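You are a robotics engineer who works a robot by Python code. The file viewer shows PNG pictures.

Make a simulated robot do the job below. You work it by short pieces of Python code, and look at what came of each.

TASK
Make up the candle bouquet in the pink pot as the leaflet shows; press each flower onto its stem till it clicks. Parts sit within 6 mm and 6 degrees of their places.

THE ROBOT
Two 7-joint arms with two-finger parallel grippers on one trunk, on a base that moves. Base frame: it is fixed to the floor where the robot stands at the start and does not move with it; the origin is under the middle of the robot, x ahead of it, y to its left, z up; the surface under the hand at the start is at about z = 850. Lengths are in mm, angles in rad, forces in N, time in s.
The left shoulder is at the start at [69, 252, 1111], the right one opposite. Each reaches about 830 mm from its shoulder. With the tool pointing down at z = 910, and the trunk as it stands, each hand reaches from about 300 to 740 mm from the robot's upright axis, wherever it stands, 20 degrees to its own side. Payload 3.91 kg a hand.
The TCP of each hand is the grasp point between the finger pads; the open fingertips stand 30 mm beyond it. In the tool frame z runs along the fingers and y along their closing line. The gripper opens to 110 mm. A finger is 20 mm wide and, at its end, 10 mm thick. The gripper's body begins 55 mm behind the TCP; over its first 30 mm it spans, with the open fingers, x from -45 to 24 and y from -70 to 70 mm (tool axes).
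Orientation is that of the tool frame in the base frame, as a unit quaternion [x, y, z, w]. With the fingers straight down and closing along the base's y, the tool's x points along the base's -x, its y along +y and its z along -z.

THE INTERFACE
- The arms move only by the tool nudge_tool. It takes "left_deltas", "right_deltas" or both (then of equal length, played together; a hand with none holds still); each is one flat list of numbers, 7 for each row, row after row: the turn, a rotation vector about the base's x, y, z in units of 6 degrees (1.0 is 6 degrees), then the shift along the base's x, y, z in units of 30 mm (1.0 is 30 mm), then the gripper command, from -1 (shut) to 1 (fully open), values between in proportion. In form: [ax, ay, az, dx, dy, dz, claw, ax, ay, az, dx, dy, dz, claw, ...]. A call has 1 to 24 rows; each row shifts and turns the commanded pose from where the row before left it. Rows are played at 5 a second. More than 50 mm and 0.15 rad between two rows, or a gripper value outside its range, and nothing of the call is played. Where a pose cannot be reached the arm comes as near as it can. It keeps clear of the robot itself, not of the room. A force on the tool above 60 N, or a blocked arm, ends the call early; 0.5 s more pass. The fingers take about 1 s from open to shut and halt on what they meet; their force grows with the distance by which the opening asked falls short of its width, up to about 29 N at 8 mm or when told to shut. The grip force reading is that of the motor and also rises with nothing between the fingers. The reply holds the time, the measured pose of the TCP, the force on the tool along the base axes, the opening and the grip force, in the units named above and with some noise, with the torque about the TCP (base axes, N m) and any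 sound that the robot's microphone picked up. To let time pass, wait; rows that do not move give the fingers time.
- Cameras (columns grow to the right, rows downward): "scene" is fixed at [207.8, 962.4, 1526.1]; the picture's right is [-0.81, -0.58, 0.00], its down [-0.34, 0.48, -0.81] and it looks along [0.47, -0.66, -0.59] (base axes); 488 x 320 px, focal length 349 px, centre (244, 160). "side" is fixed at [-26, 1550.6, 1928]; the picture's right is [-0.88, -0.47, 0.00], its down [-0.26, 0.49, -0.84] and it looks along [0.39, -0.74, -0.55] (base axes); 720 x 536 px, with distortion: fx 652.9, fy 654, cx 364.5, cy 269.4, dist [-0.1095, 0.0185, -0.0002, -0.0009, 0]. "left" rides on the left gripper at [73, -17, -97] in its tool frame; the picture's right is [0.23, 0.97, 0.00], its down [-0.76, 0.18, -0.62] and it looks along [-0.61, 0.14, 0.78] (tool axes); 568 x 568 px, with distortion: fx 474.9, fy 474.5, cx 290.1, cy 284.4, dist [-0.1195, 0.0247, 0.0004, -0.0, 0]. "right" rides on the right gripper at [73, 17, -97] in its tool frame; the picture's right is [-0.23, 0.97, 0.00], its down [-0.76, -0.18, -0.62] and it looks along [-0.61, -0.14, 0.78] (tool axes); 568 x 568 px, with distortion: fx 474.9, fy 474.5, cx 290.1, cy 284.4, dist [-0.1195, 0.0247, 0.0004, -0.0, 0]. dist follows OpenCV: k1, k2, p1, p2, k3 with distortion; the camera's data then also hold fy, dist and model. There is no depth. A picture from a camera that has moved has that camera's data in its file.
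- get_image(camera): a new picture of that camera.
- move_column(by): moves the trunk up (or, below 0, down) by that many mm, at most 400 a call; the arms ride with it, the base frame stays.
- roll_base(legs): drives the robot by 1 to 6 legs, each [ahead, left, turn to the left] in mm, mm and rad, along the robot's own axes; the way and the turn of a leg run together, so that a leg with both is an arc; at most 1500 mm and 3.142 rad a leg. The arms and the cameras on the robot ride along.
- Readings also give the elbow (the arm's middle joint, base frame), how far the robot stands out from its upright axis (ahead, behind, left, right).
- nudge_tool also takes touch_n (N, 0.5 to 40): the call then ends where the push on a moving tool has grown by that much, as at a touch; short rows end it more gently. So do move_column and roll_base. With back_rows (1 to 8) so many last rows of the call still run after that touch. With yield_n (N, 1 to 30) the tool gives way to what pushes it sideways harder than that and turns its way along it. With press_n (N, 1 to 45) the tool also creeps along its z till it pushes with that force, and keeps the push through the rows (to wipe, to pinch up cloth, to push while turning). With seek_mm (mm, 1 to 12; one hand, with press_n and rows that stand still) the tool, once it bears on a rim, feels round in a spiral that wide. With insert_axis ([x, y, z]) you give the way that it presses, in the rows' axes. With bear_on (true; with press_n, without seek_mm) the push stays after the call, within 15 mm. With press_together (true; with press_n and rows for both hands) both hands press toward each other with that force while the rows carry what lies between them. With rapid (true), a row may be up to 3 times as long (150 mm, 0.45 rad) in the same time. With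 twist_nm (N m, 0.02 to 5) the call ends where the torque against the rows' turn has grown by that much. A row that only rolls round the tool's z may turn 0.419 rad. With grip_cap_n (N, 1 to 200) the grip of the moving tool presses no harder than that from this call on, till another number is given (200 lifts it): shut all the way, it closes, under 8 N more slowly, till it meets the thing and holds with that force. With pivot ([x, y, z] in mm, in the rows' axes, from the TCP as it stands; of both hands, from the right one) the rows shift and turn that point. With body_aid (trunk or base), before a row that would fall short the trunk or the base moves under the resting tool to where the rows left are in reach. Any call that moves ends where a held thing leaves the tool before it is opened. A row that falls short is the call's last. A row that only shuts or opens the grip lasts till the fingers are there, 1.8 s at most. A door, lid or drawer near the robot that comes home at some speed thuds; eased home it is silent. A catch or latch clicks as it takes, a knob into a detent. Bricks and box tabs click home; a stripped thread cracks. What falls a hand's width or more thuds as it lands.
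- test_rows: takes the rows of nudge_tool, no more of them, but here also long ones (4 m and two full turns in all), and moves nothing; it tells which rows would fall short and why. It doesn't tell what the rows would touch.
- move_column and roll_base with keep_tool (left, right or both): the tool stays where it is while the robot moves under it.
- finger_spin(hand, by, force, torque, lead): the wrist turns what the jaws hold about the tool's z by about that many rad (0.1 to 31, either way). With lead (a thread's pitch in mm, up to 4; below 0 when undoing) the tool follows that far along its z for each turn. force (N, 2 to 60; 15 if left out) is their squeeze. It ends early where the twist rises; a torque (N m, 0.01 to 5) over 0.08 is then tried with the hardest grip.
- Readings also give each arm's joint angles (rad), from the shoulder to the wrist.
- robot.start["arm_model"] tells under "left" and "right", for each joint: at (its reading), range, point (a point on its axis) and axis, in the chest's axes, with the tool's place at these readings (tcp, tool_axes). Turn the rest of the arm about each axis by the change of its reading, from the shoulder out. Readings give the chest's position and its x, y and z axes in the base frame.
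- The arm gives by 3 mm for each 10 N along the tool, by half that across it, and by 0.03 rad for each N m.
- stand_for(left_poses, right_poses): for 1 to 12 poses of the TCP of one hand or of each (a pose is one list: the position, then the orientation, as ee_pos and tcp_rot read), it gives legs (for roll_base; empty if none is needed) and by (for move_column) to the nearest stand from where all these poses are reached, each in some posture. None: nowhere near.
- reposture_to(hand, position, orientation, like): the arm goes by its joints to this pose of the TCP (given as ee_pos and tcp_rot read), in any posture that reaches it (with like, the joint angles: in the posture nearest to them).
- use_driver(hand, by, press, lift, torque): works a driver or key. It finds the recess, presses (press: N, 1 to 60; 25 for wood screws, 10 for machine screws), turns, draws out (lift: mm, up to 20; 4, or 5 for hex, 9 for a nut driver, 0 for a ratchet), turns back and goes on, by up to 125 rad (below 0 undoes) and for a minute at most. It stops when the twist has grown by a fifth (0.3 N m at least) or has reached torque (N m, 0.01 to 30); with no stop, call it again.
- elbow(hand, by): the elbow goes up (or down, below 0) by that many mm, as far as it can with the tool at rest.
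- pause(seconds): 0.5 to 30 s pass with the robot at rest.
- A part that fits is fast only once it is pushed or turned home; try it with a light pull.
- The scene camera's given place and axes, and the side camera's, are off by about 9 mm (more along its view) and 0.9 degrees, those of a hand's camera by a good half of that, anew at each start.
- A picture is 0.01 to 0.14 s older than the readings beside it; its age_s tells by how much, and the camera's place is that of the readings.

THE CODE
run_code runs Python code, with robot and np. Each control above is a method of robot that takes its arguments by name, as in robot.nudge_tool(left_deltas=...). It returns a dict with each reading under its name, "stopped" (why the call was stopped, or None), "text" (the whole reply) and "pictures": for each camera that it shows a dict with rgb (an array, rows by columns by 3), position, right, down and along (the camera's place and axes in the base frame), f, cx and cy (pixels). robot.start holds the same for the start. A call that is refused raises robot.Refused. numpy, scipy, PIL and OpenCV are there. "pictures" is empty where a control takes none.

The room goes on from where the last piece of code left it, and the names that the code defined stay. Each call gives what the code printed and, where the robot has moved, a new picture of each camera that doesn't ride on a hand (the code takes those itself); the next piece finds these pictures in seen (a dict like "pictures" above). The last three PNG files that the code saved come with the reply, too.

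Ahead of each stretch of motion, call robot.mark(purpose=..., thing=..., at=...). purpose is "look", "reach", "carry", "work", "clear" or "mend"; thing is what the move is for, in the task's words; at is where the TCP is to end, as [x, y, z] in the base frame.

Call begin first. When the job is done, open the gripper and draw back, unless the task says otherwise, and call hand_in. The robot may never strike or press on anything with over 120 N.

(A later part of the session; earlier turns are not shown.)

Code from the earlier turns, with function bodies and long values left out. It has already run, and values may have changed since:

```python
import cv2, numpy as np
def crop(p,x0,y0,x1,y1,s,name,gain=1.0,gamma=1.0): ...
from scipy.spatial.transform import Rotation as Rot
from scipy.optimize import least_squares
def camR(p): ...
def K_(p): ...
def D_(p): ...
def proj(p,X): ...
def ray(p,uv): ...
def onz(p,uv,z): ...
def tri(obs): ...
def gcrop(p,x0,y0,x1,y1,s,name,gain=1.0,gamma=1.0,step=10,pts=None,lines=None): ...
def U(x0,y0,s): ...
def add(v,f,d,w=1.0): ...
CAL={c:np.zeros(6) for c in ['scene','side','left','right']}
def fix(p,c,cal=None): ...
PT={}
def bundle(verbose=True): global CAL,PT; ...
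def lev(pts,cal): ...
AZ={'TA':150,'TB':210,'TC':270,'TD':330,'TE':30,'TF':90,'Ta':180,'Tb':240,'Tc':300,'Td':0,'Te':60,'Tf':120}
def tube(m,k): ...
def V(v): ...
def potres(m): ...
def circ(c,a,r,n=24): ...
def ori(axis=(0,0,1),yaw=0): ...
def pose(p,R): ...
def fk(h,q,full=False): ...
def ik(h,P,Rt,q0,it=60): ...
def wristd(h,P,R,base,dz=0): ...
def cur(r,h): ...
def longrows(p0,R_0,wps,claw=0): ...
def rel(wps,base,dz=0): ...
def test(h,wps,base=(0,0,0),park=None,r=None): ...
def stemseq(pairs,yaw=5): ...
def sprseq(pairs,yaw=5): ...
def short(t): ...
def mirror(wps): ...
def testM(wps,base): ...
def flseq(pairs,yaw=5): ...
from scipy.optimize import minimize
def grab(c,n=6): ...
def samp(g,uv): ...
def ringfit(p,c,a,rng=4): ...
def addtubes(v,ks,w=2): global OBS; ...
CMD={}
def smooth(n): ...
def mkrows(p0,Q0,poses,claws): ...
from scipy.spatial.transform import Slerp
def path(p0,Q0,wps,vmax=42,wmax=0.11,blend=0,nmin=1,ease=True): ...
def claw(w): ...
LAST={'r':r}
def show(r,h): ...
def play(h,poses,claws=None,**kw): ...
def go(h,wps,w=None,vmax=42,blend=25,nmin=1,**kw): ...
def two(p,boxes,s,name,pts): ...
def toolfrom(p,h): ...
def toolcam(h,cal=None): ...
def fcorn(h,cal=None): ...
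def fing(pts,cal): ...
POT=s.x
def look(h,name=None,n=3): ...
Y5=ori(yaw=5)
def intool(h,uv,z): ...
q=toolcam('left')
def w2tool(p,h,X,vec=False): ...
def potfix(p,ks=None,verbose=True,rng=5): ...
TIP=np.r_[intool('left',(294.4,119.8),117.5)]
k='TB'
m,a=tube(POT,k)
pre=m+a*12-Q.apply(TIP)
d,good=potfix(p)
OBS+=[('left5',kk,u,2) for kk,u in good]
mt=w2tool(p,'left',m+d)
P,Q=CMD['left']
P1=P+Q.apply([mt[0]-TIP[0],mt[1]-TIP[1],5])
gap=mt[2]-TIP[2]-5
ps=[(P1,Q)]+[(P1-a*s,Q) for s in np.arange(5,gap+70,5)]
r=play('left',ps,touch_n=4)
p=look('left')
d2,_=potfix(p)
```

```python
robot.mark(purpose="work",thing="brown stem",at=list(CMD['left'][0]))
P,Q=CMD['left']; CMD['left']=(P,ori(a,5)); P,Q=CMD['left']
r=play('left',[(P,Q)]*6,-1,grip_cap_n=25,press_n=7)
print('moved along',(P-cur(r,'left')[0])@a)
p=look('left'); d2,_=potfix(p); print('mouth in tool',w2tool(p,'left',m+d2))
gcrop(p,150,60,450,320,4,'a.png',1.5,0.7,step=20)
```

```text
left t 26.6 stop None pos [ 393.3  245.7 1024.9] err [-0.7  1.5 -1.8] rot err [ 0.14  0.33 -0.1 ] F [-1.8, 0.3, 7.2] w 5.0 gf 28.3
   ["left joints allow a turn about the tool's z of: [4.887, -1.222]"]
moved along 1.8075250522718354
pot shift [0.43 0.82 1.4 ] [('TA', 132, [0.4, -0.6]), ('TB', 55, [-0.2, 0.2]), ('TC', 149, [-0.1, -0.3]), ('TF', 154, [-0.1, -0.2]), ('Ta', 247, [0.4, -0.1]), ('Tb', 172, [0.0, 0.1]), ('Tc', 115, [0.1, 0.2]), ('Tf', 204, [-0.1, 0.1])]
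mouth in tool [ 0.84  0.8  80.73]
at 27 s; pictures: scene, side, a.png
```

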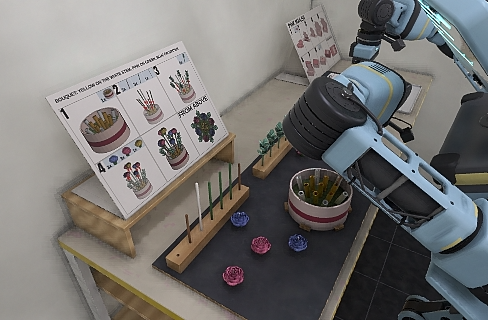

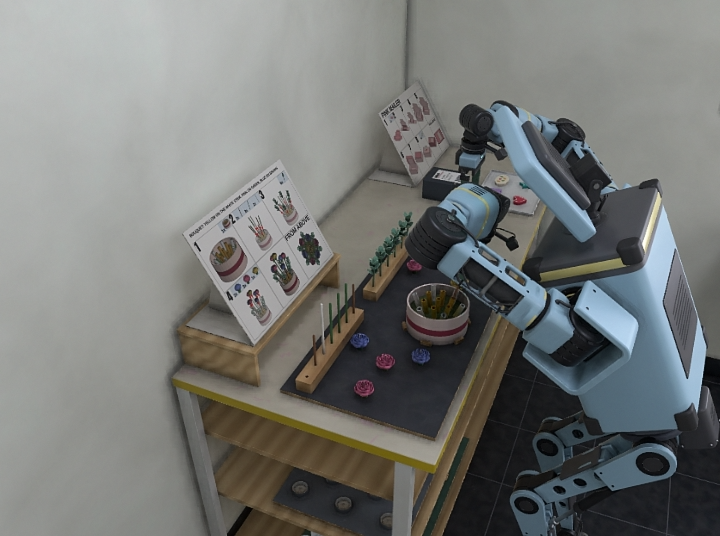

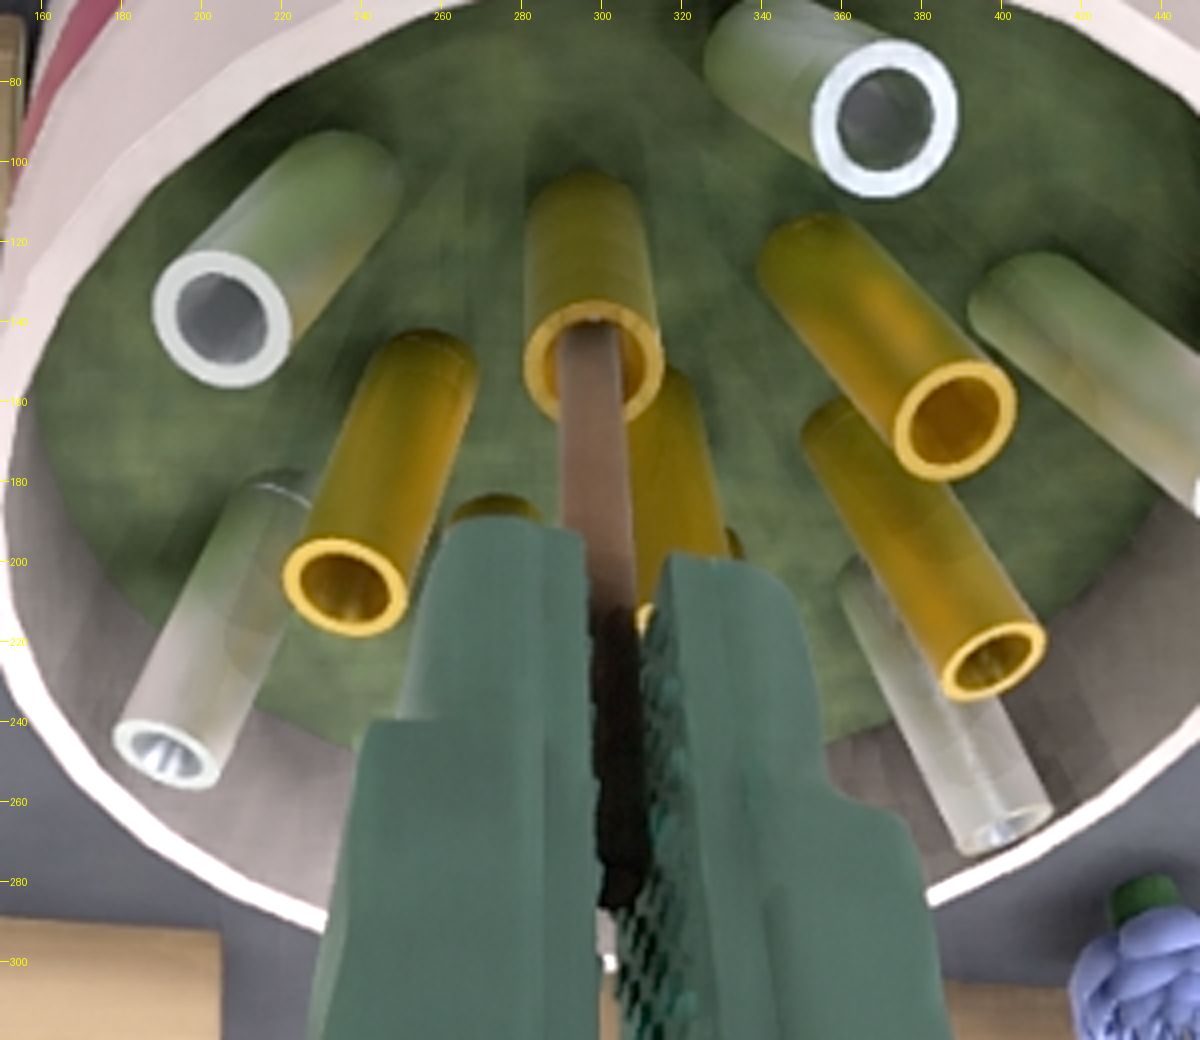

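```python
VE={}
_old=bundle
bundle(False)
for c in CAL: print(c,CAL[c][:3],np.degrees(CAL[c][3:]))
s=least_squares(potres,POT,loss='soft_l1'); POT=s.x; print(POT)
print({k:PT[k].round(1).tolist() for k in PT if k[0] in 'bt'})
def stem_top(i):
    b=PT['b%d'%i]; return np.r_[b[:2]*0.5+PT['t%d'%i][:2]*0.5 if i!=4 else b[:2],b[2]+{0:88,5:88,6:88,1:118,2:118,3:118,4:148}[i]]
def release(h,a,w,back,wps,vmax=42,blend=25,nopen=1):
    P,Q=CMD[h]
    ps=[(P,Q)]*nopen+path(P,Q,[(P+a*back,Q)]+wps,vmax=vmax,blend=blend)
    return play(h,ps,claw(w))
def viewgrasp(i,name='a.png'):
    p=look('left'); T=stem_top(i); o=w2tool(p,'left',T); print('top in tool',o)
    gcrop(p,150,60,450,340,3,name,1.3,0.8,step=20,pts=proj(p,[T,PT['b%d'%i]]))
    return o
g=stem_top(1)+[0,0,2]
robot.mark(purpose="reach",thing="green stem",at=list(g))
r=release('left',a,24,45,[(g+[-40,-20,60],Y5),(g+[0,0,40],Y5),(g,Y5)],blend=18)
o=viewgrasp(1)
```

```text
scene [ 7.77  1.11 -3.  ] [-0.1  -0.11 -0.15]
side [-2.02  5.42 -0.07] [-0.09 -0.09  0.1 ]
left [-3.32 -2.47  0.9 ] [-0.48  0.21  0.52]
right [-1.34 -4.84  4.79] [0.26 0.25 0.56]
[442.39 280.23   4.57 947.97  38.71 946.64  15.09  64.13 945.19  21.13 907.13]
{'b0': [641.5, 367.6, 891.4], 'b1': [638.1, 411.4, 891.3], 'b2': [634.2, 455.2, 891.2], 'b3': [630.6, 499.4, 891.4], 'b4': [627.1, 543.1, 891.3], 'b5': [623.5, 587.0, 891.3], 'b6': [620.1, 631.1, 891.1], 't0': [642.0, 367.6, 979.0], 't1': [637.9, 411.4, 1009.5], 't2': [634.0, 455.2, 1009.6], 't3': [631.2, 499.3, 1009.1], 't5': [623.3, 587.1, 979.8], 't6': [620.5, 631.2, 979.2], 't4': [624.8, 545.2, 1041.0]}
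left t 29.9 stop None pos [ 639.3  412.7 1007.9] err [ 1.31  1.26 -3.39] rot err [ 0.02 -0.57  0.04] F [0.1, -0.4, -0.2] w 23.8 gf 0.1
   ["left joints allow a turn about the tool's z of: [3.665, -2.269]"]
top in tool [ 1.8  -2.27 -0.71]
at 30 s; pictures: scene, side, a.png
```

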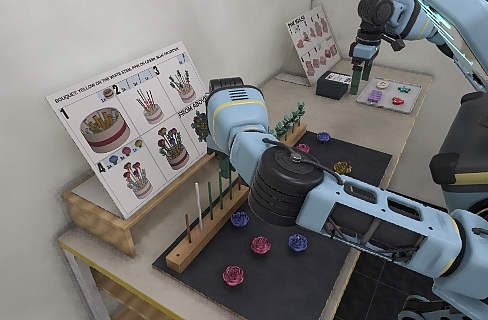

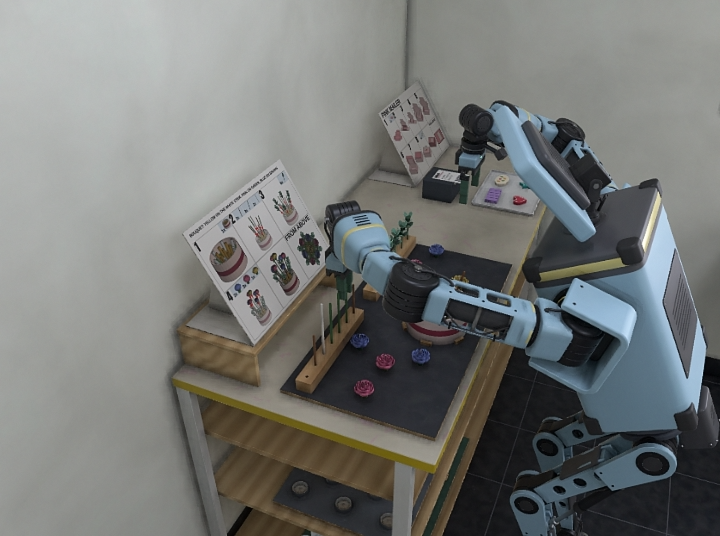

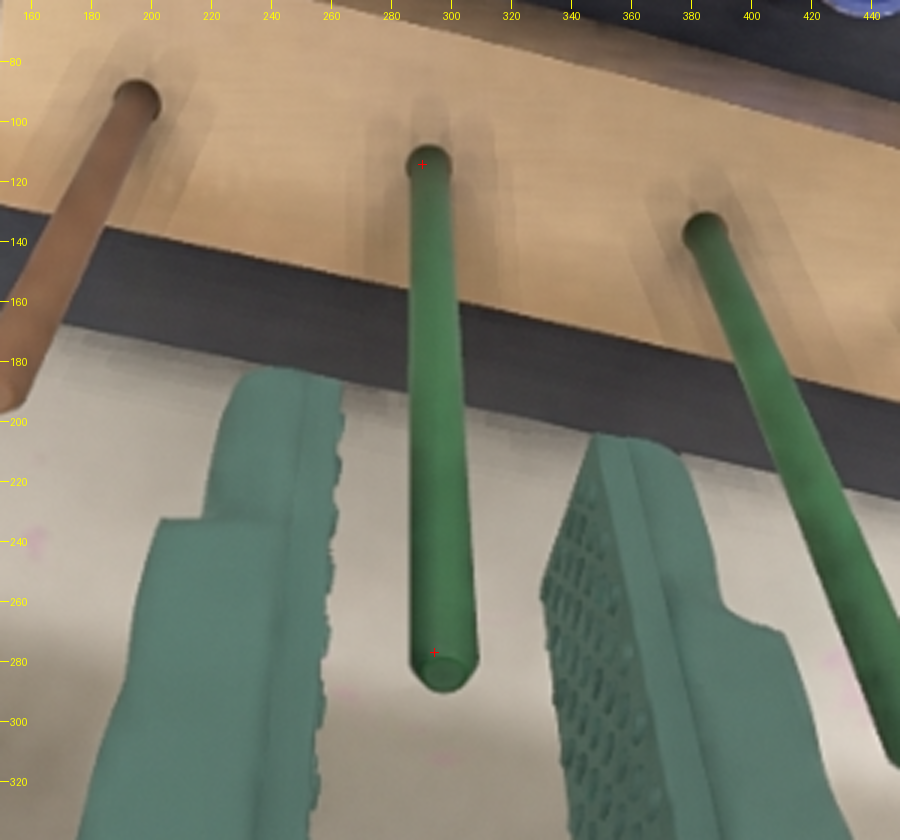

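```python
def rodscore(im,q,A,B,rad,n=30):
    X=A+(B-A)*np.linspace(0,1,n)[:,None]; ax=(B-A)/np.linalg.norm(B-A)
    nr=np.cross(ax,X-q['position']); nr/=np.linalg.norm(nr,axis=1)[:,None]
    sc=0
    for sg in (-1,1):
        e=proj(q,X+sg*rad*nr); e2=proj(q,X+sg*(rad+1)*nr); u=(e2-e); u/=np.linalg.norm(u,axis=1)[:,None]
        dd=np.stack([samp(im[...,c],e+u*0.9)-samp(im[...,c],e-u*0.9) for c in range(3)],1)
        sc+=np.minimum(np.linalg.norm(dd,axis=1),60).mean()
    return sc
def rodfit(p,h,z0,z1,x0=0,x1=0,rad=3.0,rng=4,y0=0):
    q=toolcam(h); im=p['fl']
    f=lambda y:-rodscore(im,q,np.array([x0,y[0],z0]),np.array([x1,y[1],z1]),rad)
    best=min((f((a,a+b)),a,a+b) for a in y0+np.arange(-rng,rng+.1,.25) for b in (-1,-.5,0,.5,1))
    s=minimize(f,best[1:],method='Nelder-Mead',options=dict(initial_simplex=np.array(best[1:])+np.array([[0,0],[.2,0],[0,.2]]),xatol=.02))
    return s.x,-s.fun
def holefit(p,h,c,rad=3.4):
    q=toolcam(h); g=p['fl'].mean(2); t=np.radians(np.linspace(-100,100,30))[:,None]
    ring=np.cos(t)*np.array([1,0,0])+np.sin(t)*np.array([0,1,0])
    f=lambda d:-np.mean(samp(g,proj(q,c+[d[0],d[1],0]+ring*(rad+.5)))-samp(g,proj(q,c+[d[0],d[1],0]+ring*(rad-.5))))
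    best=min((f((a,b)),a,b) for a in np.arange(-3,3.1,.3) for b in np.arange(-3,3.1,.3))
    s=minimize(f,best[1:],method='Nelder-Mead',options=dict(initial_simplex=np.array(best[1:])+np.array([[0,0],[.2,0],[0,.2]]),xatol=.02))
    return c+[s.x[0],s.x[1],0],-s.fun
LEN={0:115,5:115,6:115,1:145,2:145,3:145,4:175}
def grasp_stem(i):
    p=look('left'); b=w2tool(p,'left',PT['b%d'%i]); T=w2tool(p,'left',stem_top(i))
    hb,sc=holefit(p,'left',b); xt=T[0]+hb[0]-b[0]
    y,sr=rodfit(p,'left',10,b[2]-12,xt,hb[0]); print('pred top',T,'base',b,'hole',hb,int(sc),'rod y',y,int(sr))
    assert sr>30 and abs(y[0])<5
    P,Q=CMD['left']; dt=np.array([(xt+hb[0])/2,y[0]*.7+y[1]*.3,0]); d=Q.apply(dt)
    play('left',[(P+d*t,Q) for t in (.6,1,1)],[claw(14),claw(4),-1])
    return np.array([hb[0]-dt[0],0,hb[2]+27])
def tipfit(p,h,tip,rad=3.0):
    q=toolcam(h); y,sr=rodfit(p,h,max(40,tip[2]-80),tip[2]-15,tip[0]*.3,tip[0],rad,rng=2)
    yt=y[1]+(y[1]-y[0])*15/(tip[2]-15-max(40,tip[2]-80)); im=p['fl']
    t=np.radians(np.linspace(-50,50,15))[:,None]; ring=np.cos(t)*np.array([1,0,0])+np.sin(t)*np.array([0,1,0])
    def f(dx):
        c=np.array([tip[0]+dx,yt-dx*(yt-q['position'][1])/(q['position'][0]),tip[2]]); o=proj(q,c+ring*(rad+.2)); n=proj(q,c+ring*(rad-.8))
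        return np.linalg.norm(np.stack([samp(im[...,k],o)-samp(im[...,k],n) for k in range(3)],1).mean(0)),c
    best=max((f(dx) for dx in np.arange(-2.5,2.6,.1)),key=lambda z:z[0]); print('tip',best[1],int(best[0]),'rod',y,int(sr))
    return best[1]
def carry_stem(i,k,via,yaw=5):
    global TIP,m,a
    TIP=grasp_stem(i); P,Q0=CMD['left']
    m,a=tube(POT,k); Q=ori(a,yaw); pre=m+a*12-Q.apply(TIP)
    robot.mark(purpose="carry",thing="stem",at=list(pre))
    w=[]
    for x,y,z,t in via:
        Qi=Slerp([0,1],Rot.concatenate([Q0,Q]))(t); w.append((np.array([x,y,z])-Qi.apply(TIP),Qi))
    ps=[(P+[0,0,z],Q0) for z in (6,18,36)]+path(P+[0,0,36],Q0,[(P+[0,0,60],Q0)]+w+[(pre+a*15,Q),(pre,Q)],blend=18)
    r=play('left',ps)
    return aim('left',k)
def aim(h,k,rad=3.0,name=None):
    global TIP
    p=look(h,name); d,good=potfix(p,verbose=False); tp=tipfit(p,h,TIP,rad)
    mt=w2tool(p,h,tube(POT,k)[0]+d); print('pot shift',d,len(good),'mouth',mt,'axis',w2tool(p,h,-tube(POT,k)[1],True)*57.3,'tip pred',TIP)
    if name: OBS.extend([(name,kk,u,2) for kk,u in good])
    gcrop(p,170,10,430,230,4,'a.png',1.3,0.75,step=20,lines=[proj(p,circ(tube(POT,kk)[0]+d,tube(POT,kk)[1],7)) for kk in ['T0']+list(AZ)]+[proj(toolcam(h),circ(tp,np.array([0,0,1.]),rad))])
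    return mt,tp
mt,tp=carry_stem(1,'TC',[(570,340,975,.3),(500,245,985,.9)])
```

```text
pred top [ 1.8  -2.27 -0.71] base [  2.33  -2.24 117.29] hole [  2.35  -1.34 117.29] 53 rod y [-1.46 -1.26] 90
left t 31.8 stop None pos [ 636.6  410.5 1008.1] err [ 0.57  0.64 -3.19] rot err [ 0.01 -0.23  0.27] F [0.2, 0.5, 0.4] w 5.0 gf 27.3
   ["left joints allow a turn about the tool's z of: [3.84, -2.269]"]
left t 35.0 stop None pos [ 449.4  200.4 1094.3] err [ 0.42 -0.72 -3.25] rot err [-0.13 -0.34  0.16] F [-0.1, 0.4, 0.8] w 5.0 gf 27.6
   ["left joints allow a turn about the tool's z of: [4.538, -1.745]"]
tip [  1.16   0.09 144.29] 39 rod [-0.2   0.24] 100
pot shift [-0.35 -1.16  1.07] 12 mouth [  2.79   1.68 153.23] axis [ 0.29  0.13 57.3 ] tip pred [  0.26   0.   144.29]
at 35 s; pictures: scene, side, a.png
```

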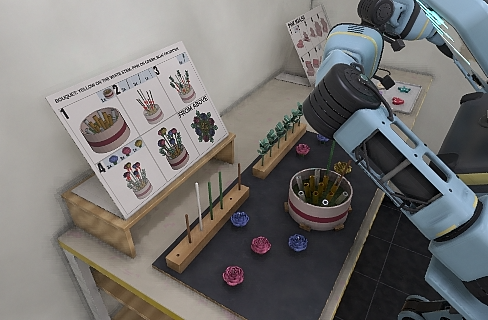

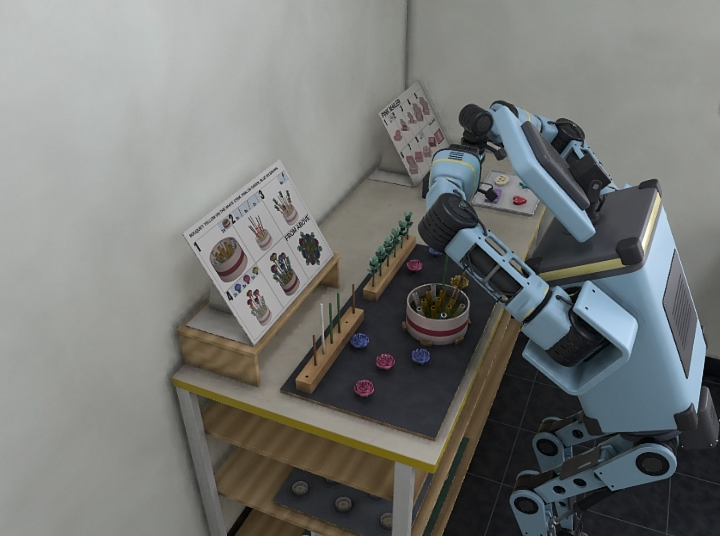

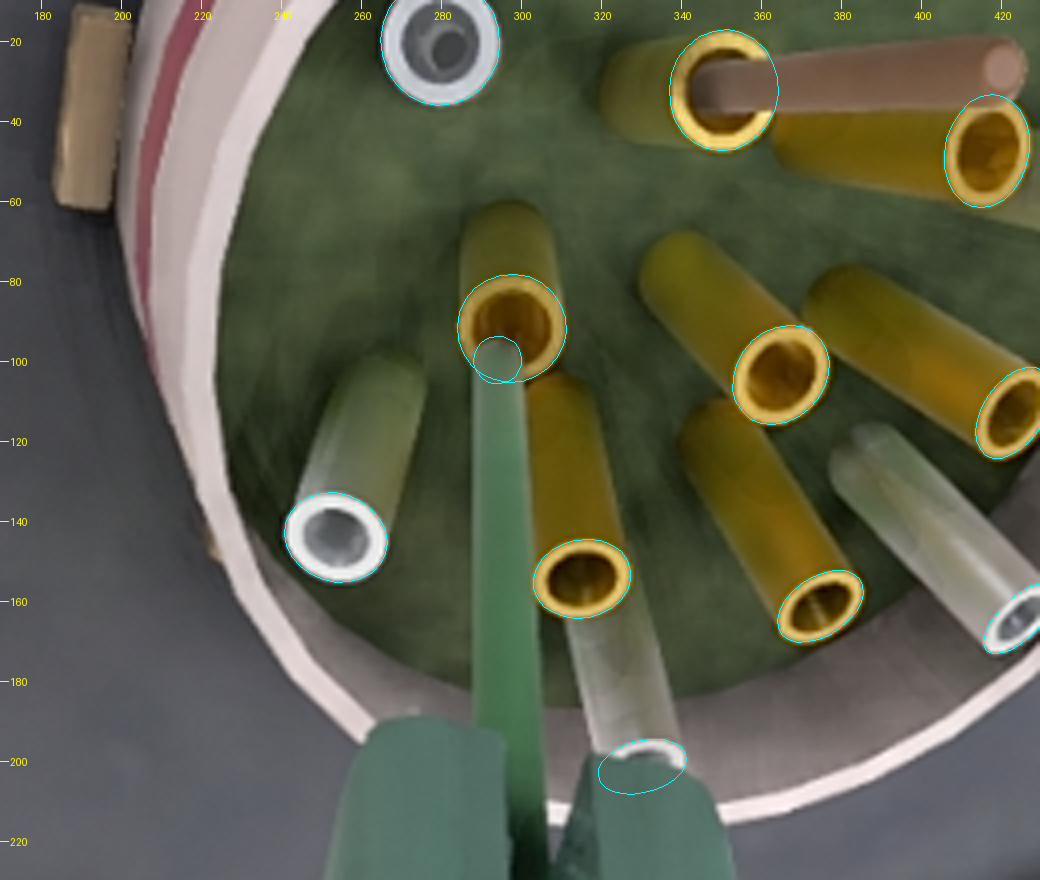

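```python
def resync(h):
    r=LAST['r']; P,Q=cur(r,h); P2,Q2=toolfrom(grab(h,1),h); CMD[h]=((P+P2)/2,CMD[h][1])
def insert(h,mt,tp,depth=35,tn=5):
    P,Q=CMD[h]; gap=mt[2]-tp[2]; z1=max(0,min(4,gap-4))
    P1=P+Q.apply([mt[0]-tp[0],mt[1]-tp[1],z1]); ax=Q.apply([0,0,1]); tot=gap-z1+depth
    ss=list(np.linspace(0,tot-2,int(np.ceil((tot-2)/5))+1)[1:])+[tot]
    r=play(h,[(P1,Q)]+[(P1+ax*s,Q) for s in ss],touch_n=tn)
    if r['stopped']: CMD[h]=(CMD[h][0],Q)
    p=look(h); d,_=potfix(p,verbose=False); mm=w2tool(p,h,m+d); print('mouth in tool',mm,'depth',tp[2]-mm[2])
    gcrop(p,170,50,430,310,3,'b.png',1.3,0.75,step=20)
    return tp[2]-mm[2],r
resync('left')
robot.mark(purpose="carry",thing="green stem",at=list(CMD['left'][0]-a*44))
dep,r=insert('left',mt,tp)
def next_stem(i,thing,via=None):
    g=stem_top(i)+[0,0,2]
    robot.mark(purpose="reach",thing=thing,at=list(g))
    r=release('left',a,24,45,(via or [])+[(g+[-40,-15,60],Y5),(g+[0,0,40],Y5),(g,Y5)],blend=18)
if dep>32:
    next_stem(2,'green stem'); viewgrasp(2)
```

```text
left t 37.4 stop None pos [ 446.6  213.  1052.5] err [-0.65  0.2  -0.3 ] rot err [ 0.01 -0.57  0.13] F [1.3, 0.0, 1.0] w 5.0 gf 28.2
   ["left joints allow a turn about the tool's z of: [4.538, -1.745]"]
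mouth in tool [  0.86   0.02 109.31] depth 34.97842788952903
left t 40.7 stop None pos [ 633.8  455.  1010. ] err [-0.31 -0.24 -1.21] rot err [-0.22 -0.12 -0.07] F [0.1, -0.1, 0.4] w 24.1 gf 0.0
   ["left joints allow a turn about the tool's z of: [3.665, -2.269]"]
top in tool [ 0.11 -0.01  1.94]
at 41 s; pictures: scene, side, b.png, a.png
```

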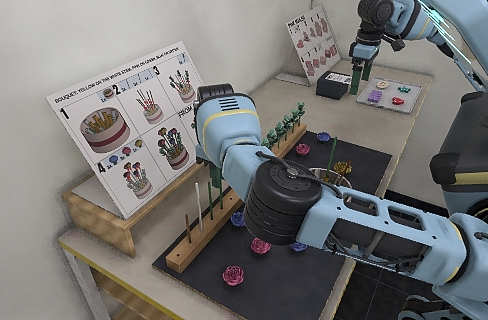

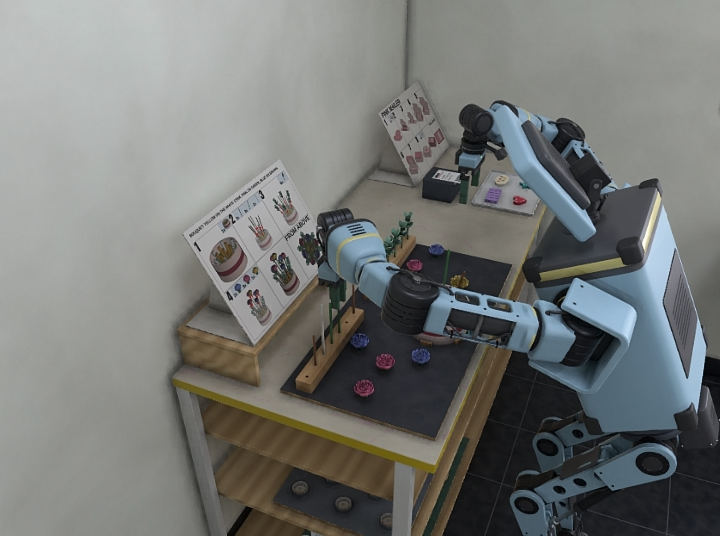

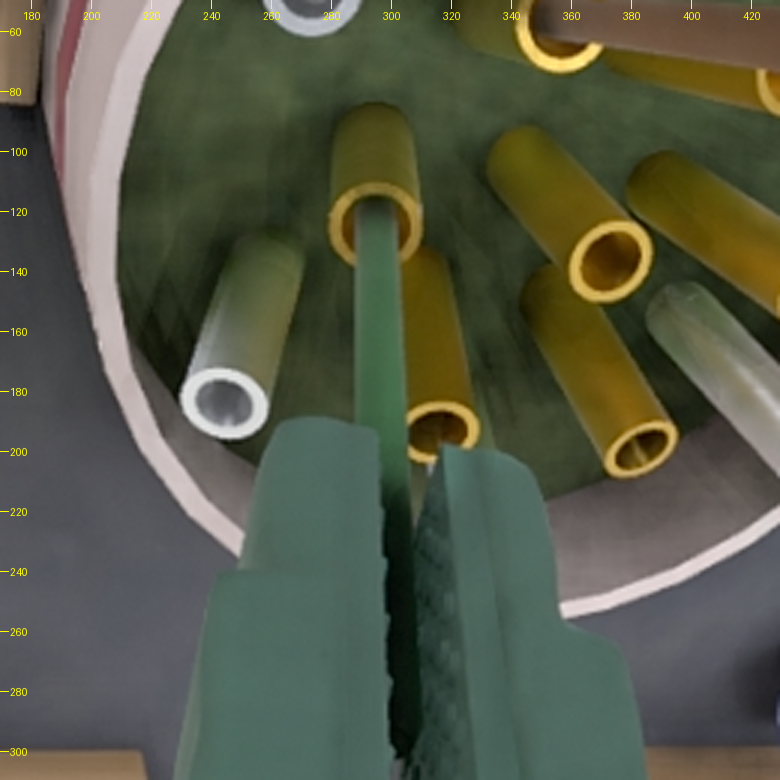

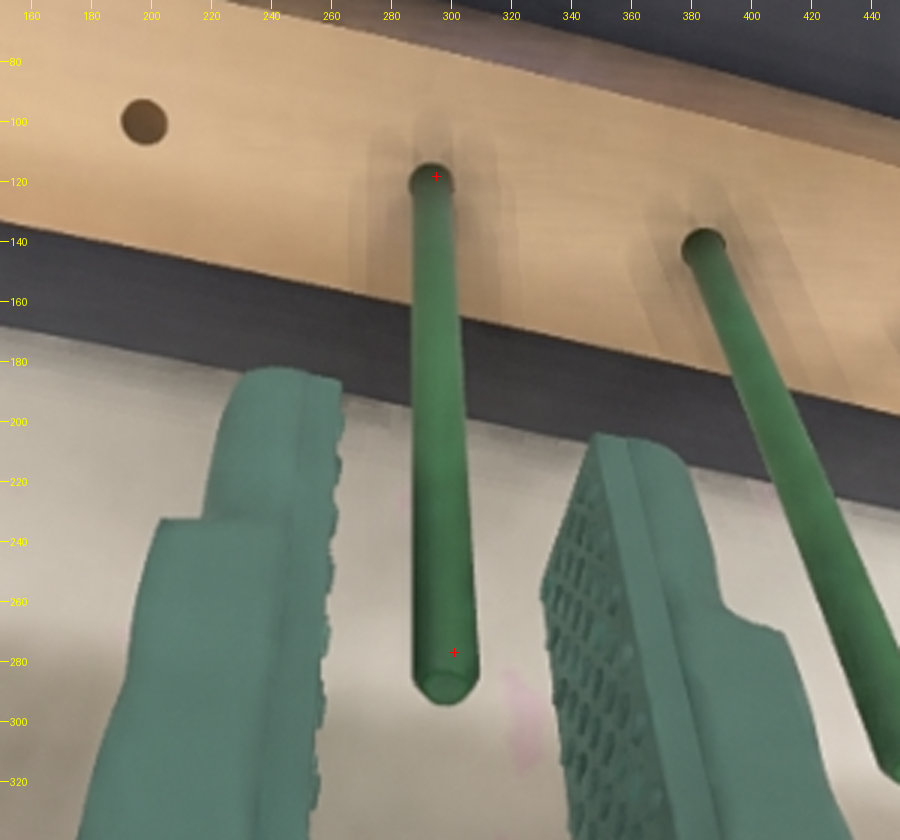

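```python
mt,tp=carry_stem(2,'TA',[(560,410,975,.3),(450,335,985,.9)])
```

```text
pred top [ 0.11 -0.01  1.94] base [  0.18   0.38 119.94] hole [ -1.18  -0.11 119.94] 50 rod y [-0.46 -0.08] 89
left t 42.1 stop None pos [ 634.5  455.  1010.3] err [-0.85  0.   -0.91] rot err [-0.22 -0.12 -0.07] F [-0.1, -0.1, 0.5] w 4.8 gf 24.7
   ["left joints allow a turn about the tool's z of: [3.665, -2.269]"]
left t 45.3 stop None pos [ 368.7  315.2 1098.2] err [-1.4   0.58 -1.92] rot err [-0.08 -0.44  0.34] F [-0.8, 0.9, 0.5] w 4.8 gf 24.3
   ["left joints allow a turn about the tool's z of: [4.887, -1.222]"]
tip [  1.94   0.47 146.94] 33 rod [0.72 0.97] 50
pot shift [-0.75 -0.58 -0.38] 10 mouth [  0.4   -0.82 157.63] axis [ 0.27  0.1  57.3 ] tip pred [  0.04   0.   146.94]
at 45 s; pictures: scene, side, a.png
```

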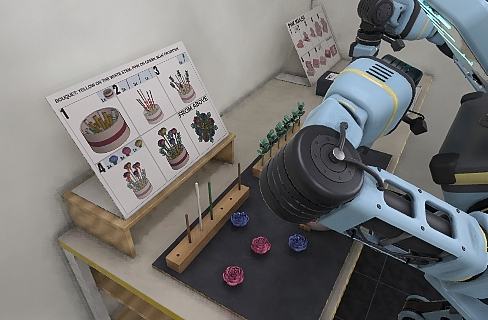

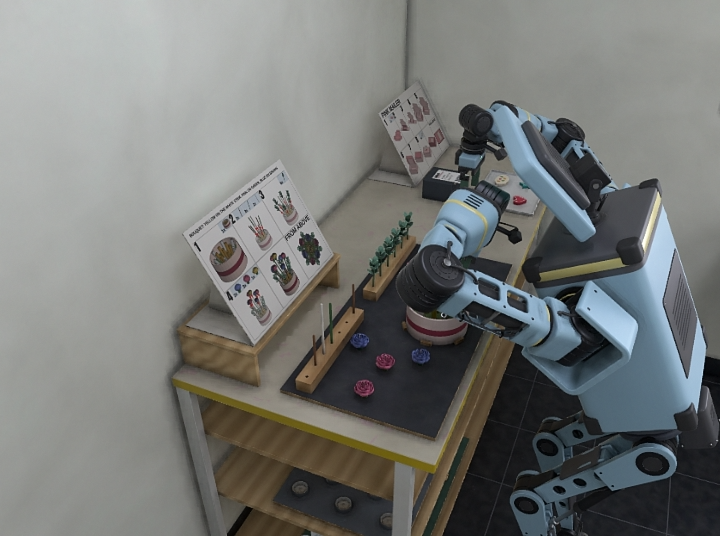

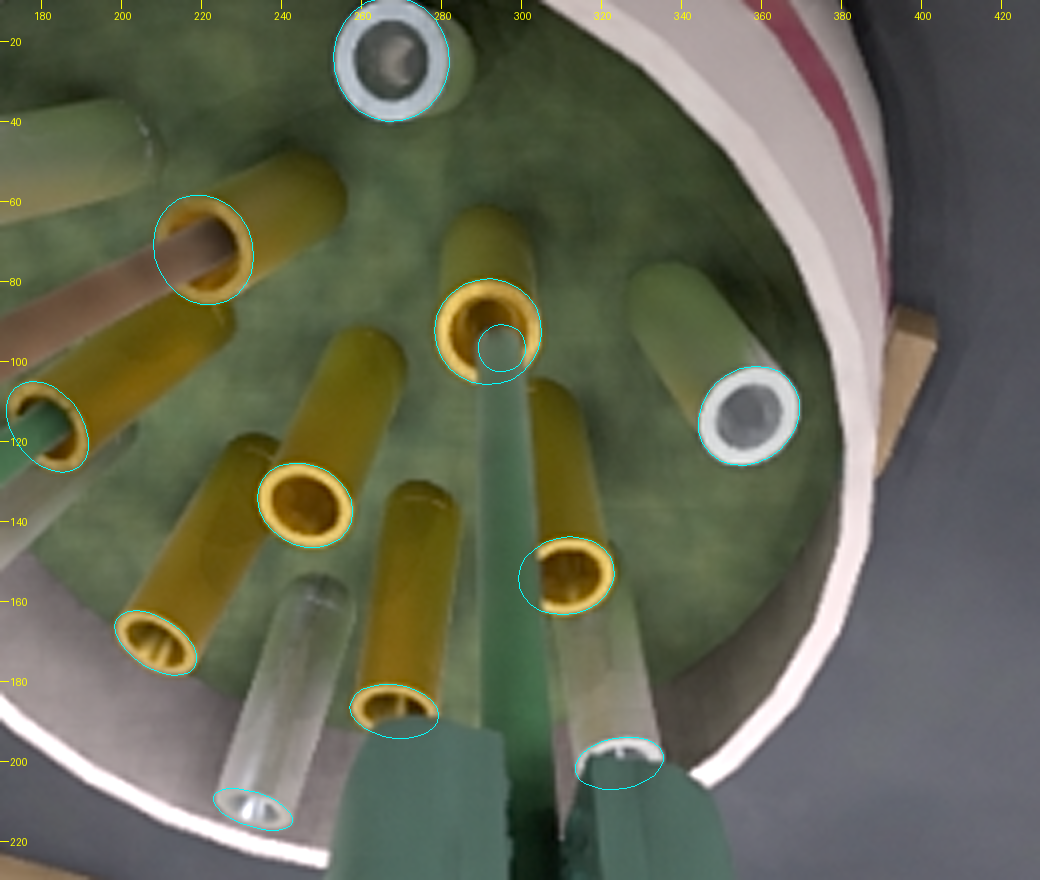

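```python
resync('left'); tp[0]-=0.4
robot.mark(purpose="carry",thing="green stem",at=list(CMD['left'][0]-a*45))
dep,r=insert('left',mt,tp)
if dep>32:
    next_stem(4,'white stem'); viewgrasp(4)
```

```text
left t 47.8 stop None pos [ 382.3  308.8 1054.5] err [ 1.42 -0.   -0.03] rot err [ 0.04 -0.55  0.36] F [0.2, -0.5, -0.1] w 4.8 gf 24.1
   ["left joints allow a turn about the tool's z of: [4.712, -1.222]"]
mouth in tool [  1.65   0.6  112.39] depth 34.553447740348076
left t 51.3 stop None pos [ 627.8  543.5 1041.9] err [0.66 0.42 0.57] rot err [-0.21 -0.47  0.04] F [-0.5, 0.1, 0.0] w 24.1 gf 0.1
   ["left joints allow a turn about the tool's z of: [3.491, -2.443]"]
top in tool [ 0.97 -1.06  3.9 ]
at 51 s; pictures: scene, side, b.png, a.png
```

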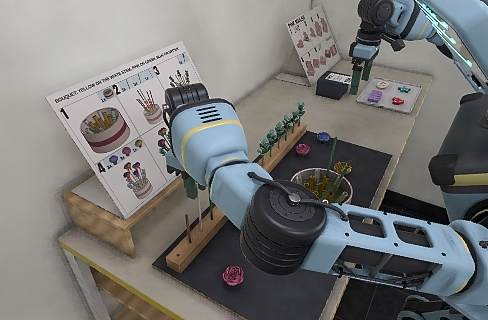

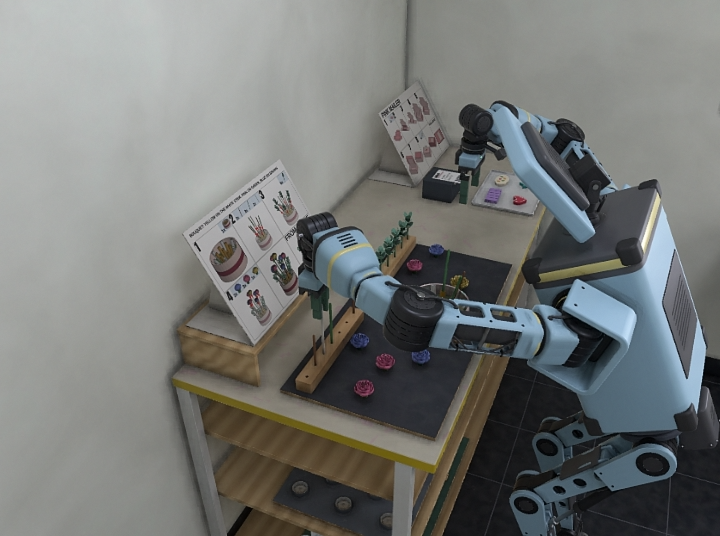

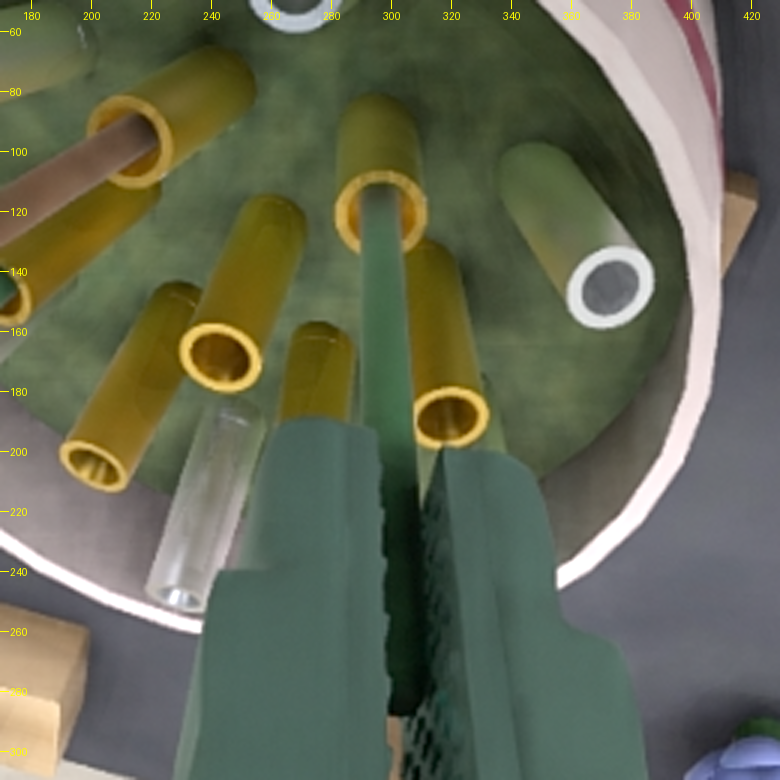

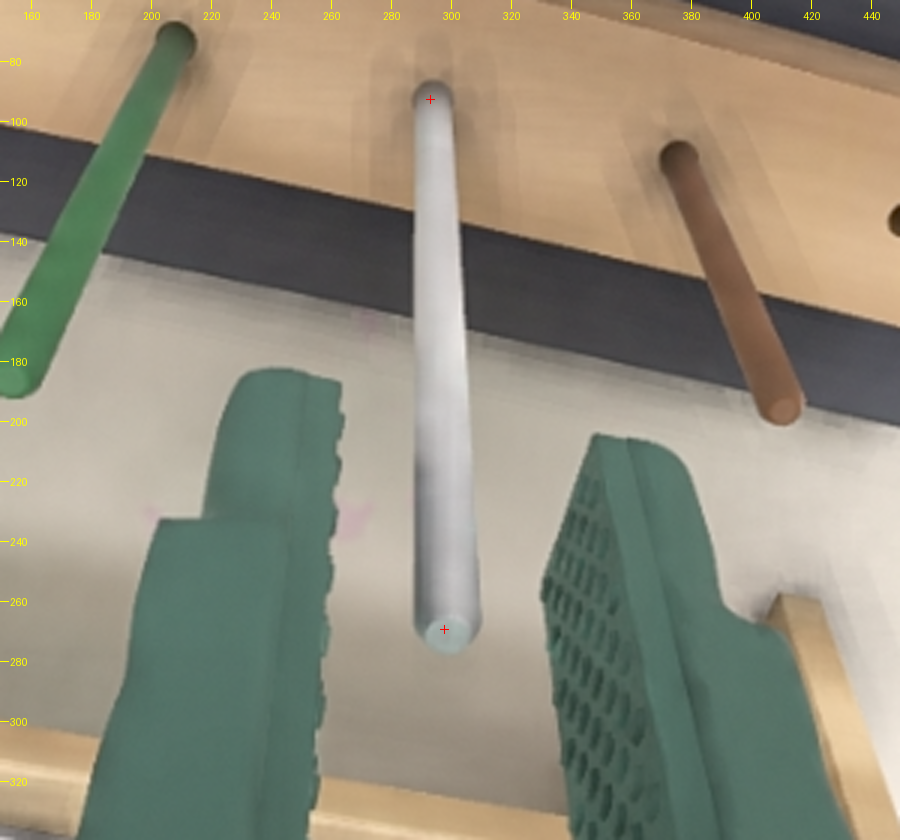

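```python
mt,tp=carry_stem(4,'T0',[(550,480,970,.3),(470,325,982,.9)])
```

```text
pred top [ 0.97 -1.06  3.9 ] base [  2.18  -0.43 151.89] hole [  2.49  -0.05 151.89] 23 rod y [-0.86 -0.26] 97
left t 52.6 stop None pos [ 627.1  541.5 1042.1] err [ 1.78 -0.74  0.77] rot err [-0.21 -0.47  0.04] F [0.4, -0.2, -0.1] w 5.0 gf 16.4
   ["left joints allow a turn about the tool's z of: [3.491, -2.443]"]
left t 55.9 stop None pos [ 445.1  279.1 1138.8] err [ 2.11 -1.19 -0.06] rot err [-0.21 -0.35  0.04] F [-0.3, 0.2, 0.1] w 4.4 gf 29.2
   ["left joints allow a turn about the tool's z of: [4.538, -1.745]"]
tip [  2.01  -0.39 178.89] 83 rod [0. 0.] 120
pot shift [ 0.35 -0.3   1.79] 9 mouth [  3.99   1.79 191.15] axis [ 0.39  0.23 57.3 ] tip pred [  0.61   0.   178.89]
at 56 s; pictures: scene, side, a.png
```

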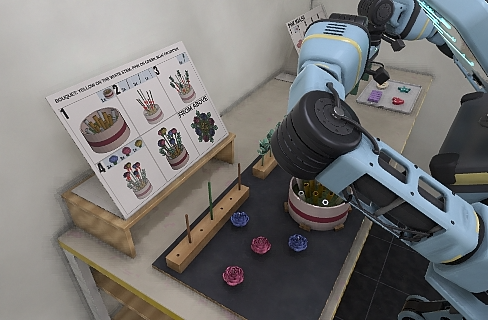

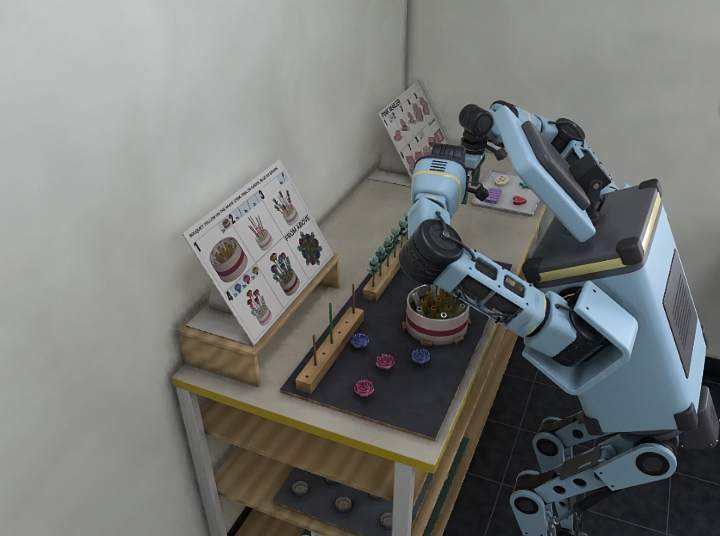

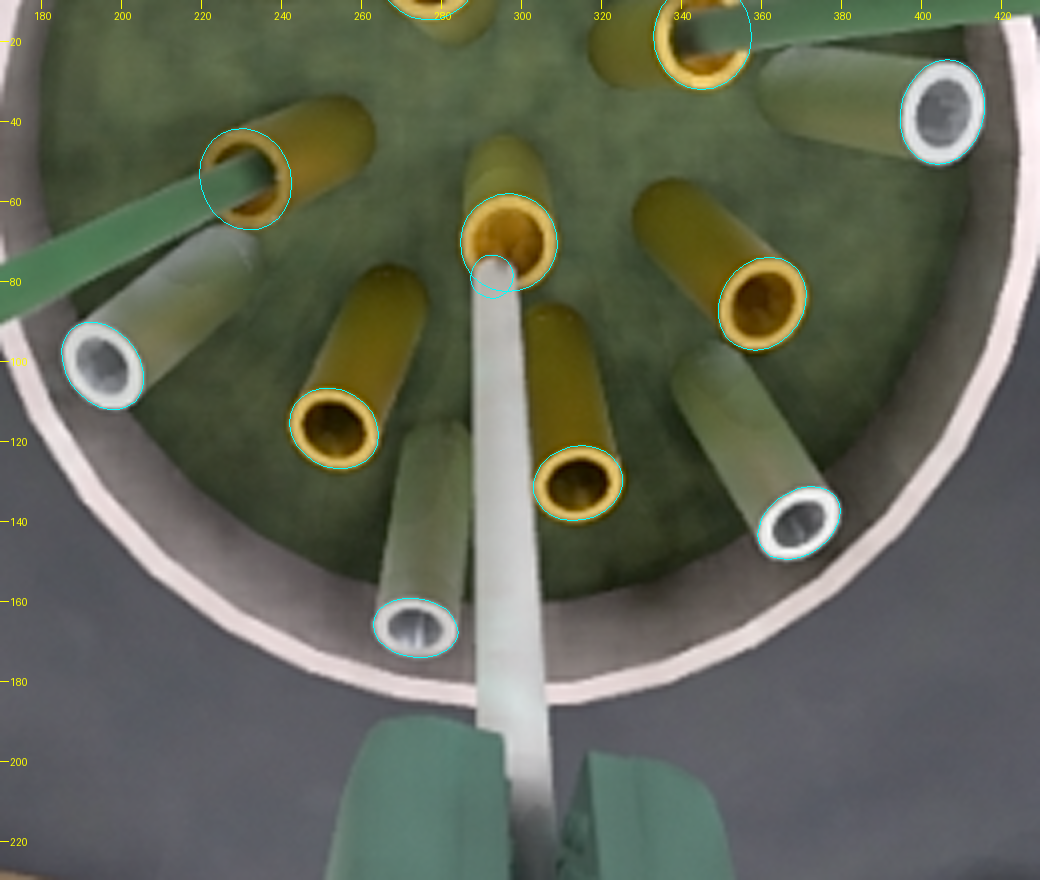

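```python
resync('left'); tp[0]-=0.3; tp[1]=-0.2
robot.mark(purpose="carry",thing="white stem",at=list(CMD['left'][0]-a*47))
dep,r=insert('left',mt,tp)
def next_stem(i,thing,via=None,dz=2,back=45):
    g=stem_top(i)+[0,0,dz]
    robot.mark(purpose="reach",thing=thing,at=list(g))
    r=release('left',a,24,back,(via or [])+[(g+[-30,-10,60],Y5),(g+[0,0,40],Y5),(g,Y5)],blend=18)
if dep>32:
    next_stem(0,'brown stem',[([500,305,1130],Y5)],dz=7); viewgrasp(0)
```

```text
left t 58.4 stop None pos [ 442.8  281.2 1092.8] err [-0.06  0.3   0.19] rot err [-0.33 -0.24  0.16] F [0.3, -0.4, -0.1] w 4.4 gf 29.5
   ["left joints allow a turn about the tool's z of: [4.538, -1.745]"]
mouth in tool [  1.3   -0.58 144.27] depth 34.61926166605116
left t 61.2 stop None pos [642.  368.1 984.6] err [ 0.26  0.49 -1.76] rot err [-0.1  -0.35  0.16] F [-0.2, -0.4, -0.1] w 23.6 gf 0.1
   ["left joints allow a turn about the tool's z of: [3.84, -2.094]"]
top in tool [ 0.78 -1.11  6.92]
at 61 s; pictures: scene, side, b.png, a.png
```

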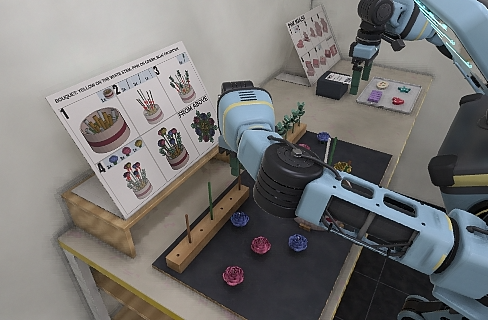

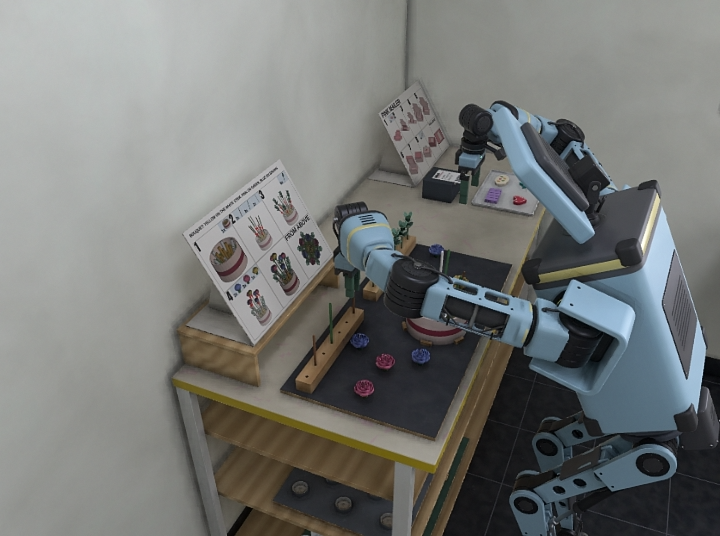

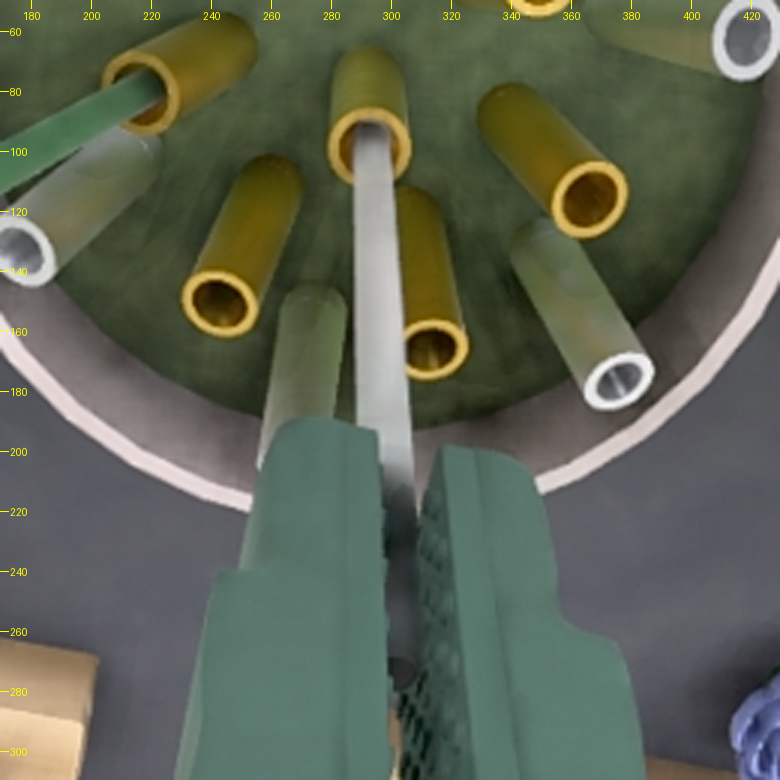

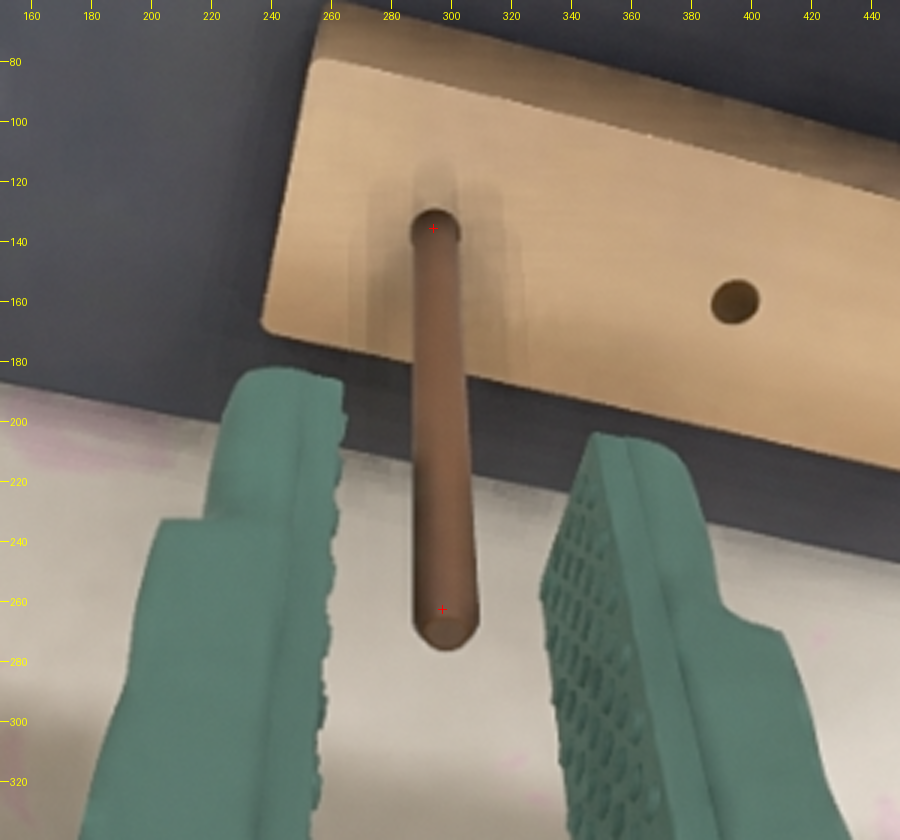

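```python
mt,tp=carry_stem(0,'TD',[(575,320,975,.5),(515,270,982,1.0)])
```

```text
pred top [ 0.78 -1.11  6.92] base [ 1.43 -0.75 94.92] hole [ 1.04 -0.39 94.92] 61 rod y [-0.76 -0.58] 82
left t 62.7 stop None pos [641.3 367.3 984.7] err [ 0.22  0.46 -1.66] rot err [-0.1  -0.35  0.04] F [0.4, -0.3, 0.4] w 5.0 gf 28.9
   ["left joints allow a turn about the tool's z of: [3.84, -2.094]"]
left t 65.4 stop None pos [ 505.8  249.1 1075.6] err [-3.34  0.42 -0.27] rot err [-0.15 -0.36  0.08] F [-0.9, 0.2, 0.5] w 5.0 gf 28.7
   ["left joints allow a turn about the tool's z of: [4.189, -2.094]"]
tip [  0.62   0.07 121.92] 66 rod [-0.2   0.09] 74
pot shift [-1.05  0.15 -0.15] 8 mouth [ -0.8   -0.28 132.86] axis [ 0.4  0.2 57.3] tip pred [  0.32   0.   121.92]
at 65 s; pictures: scene, side, a.png
```

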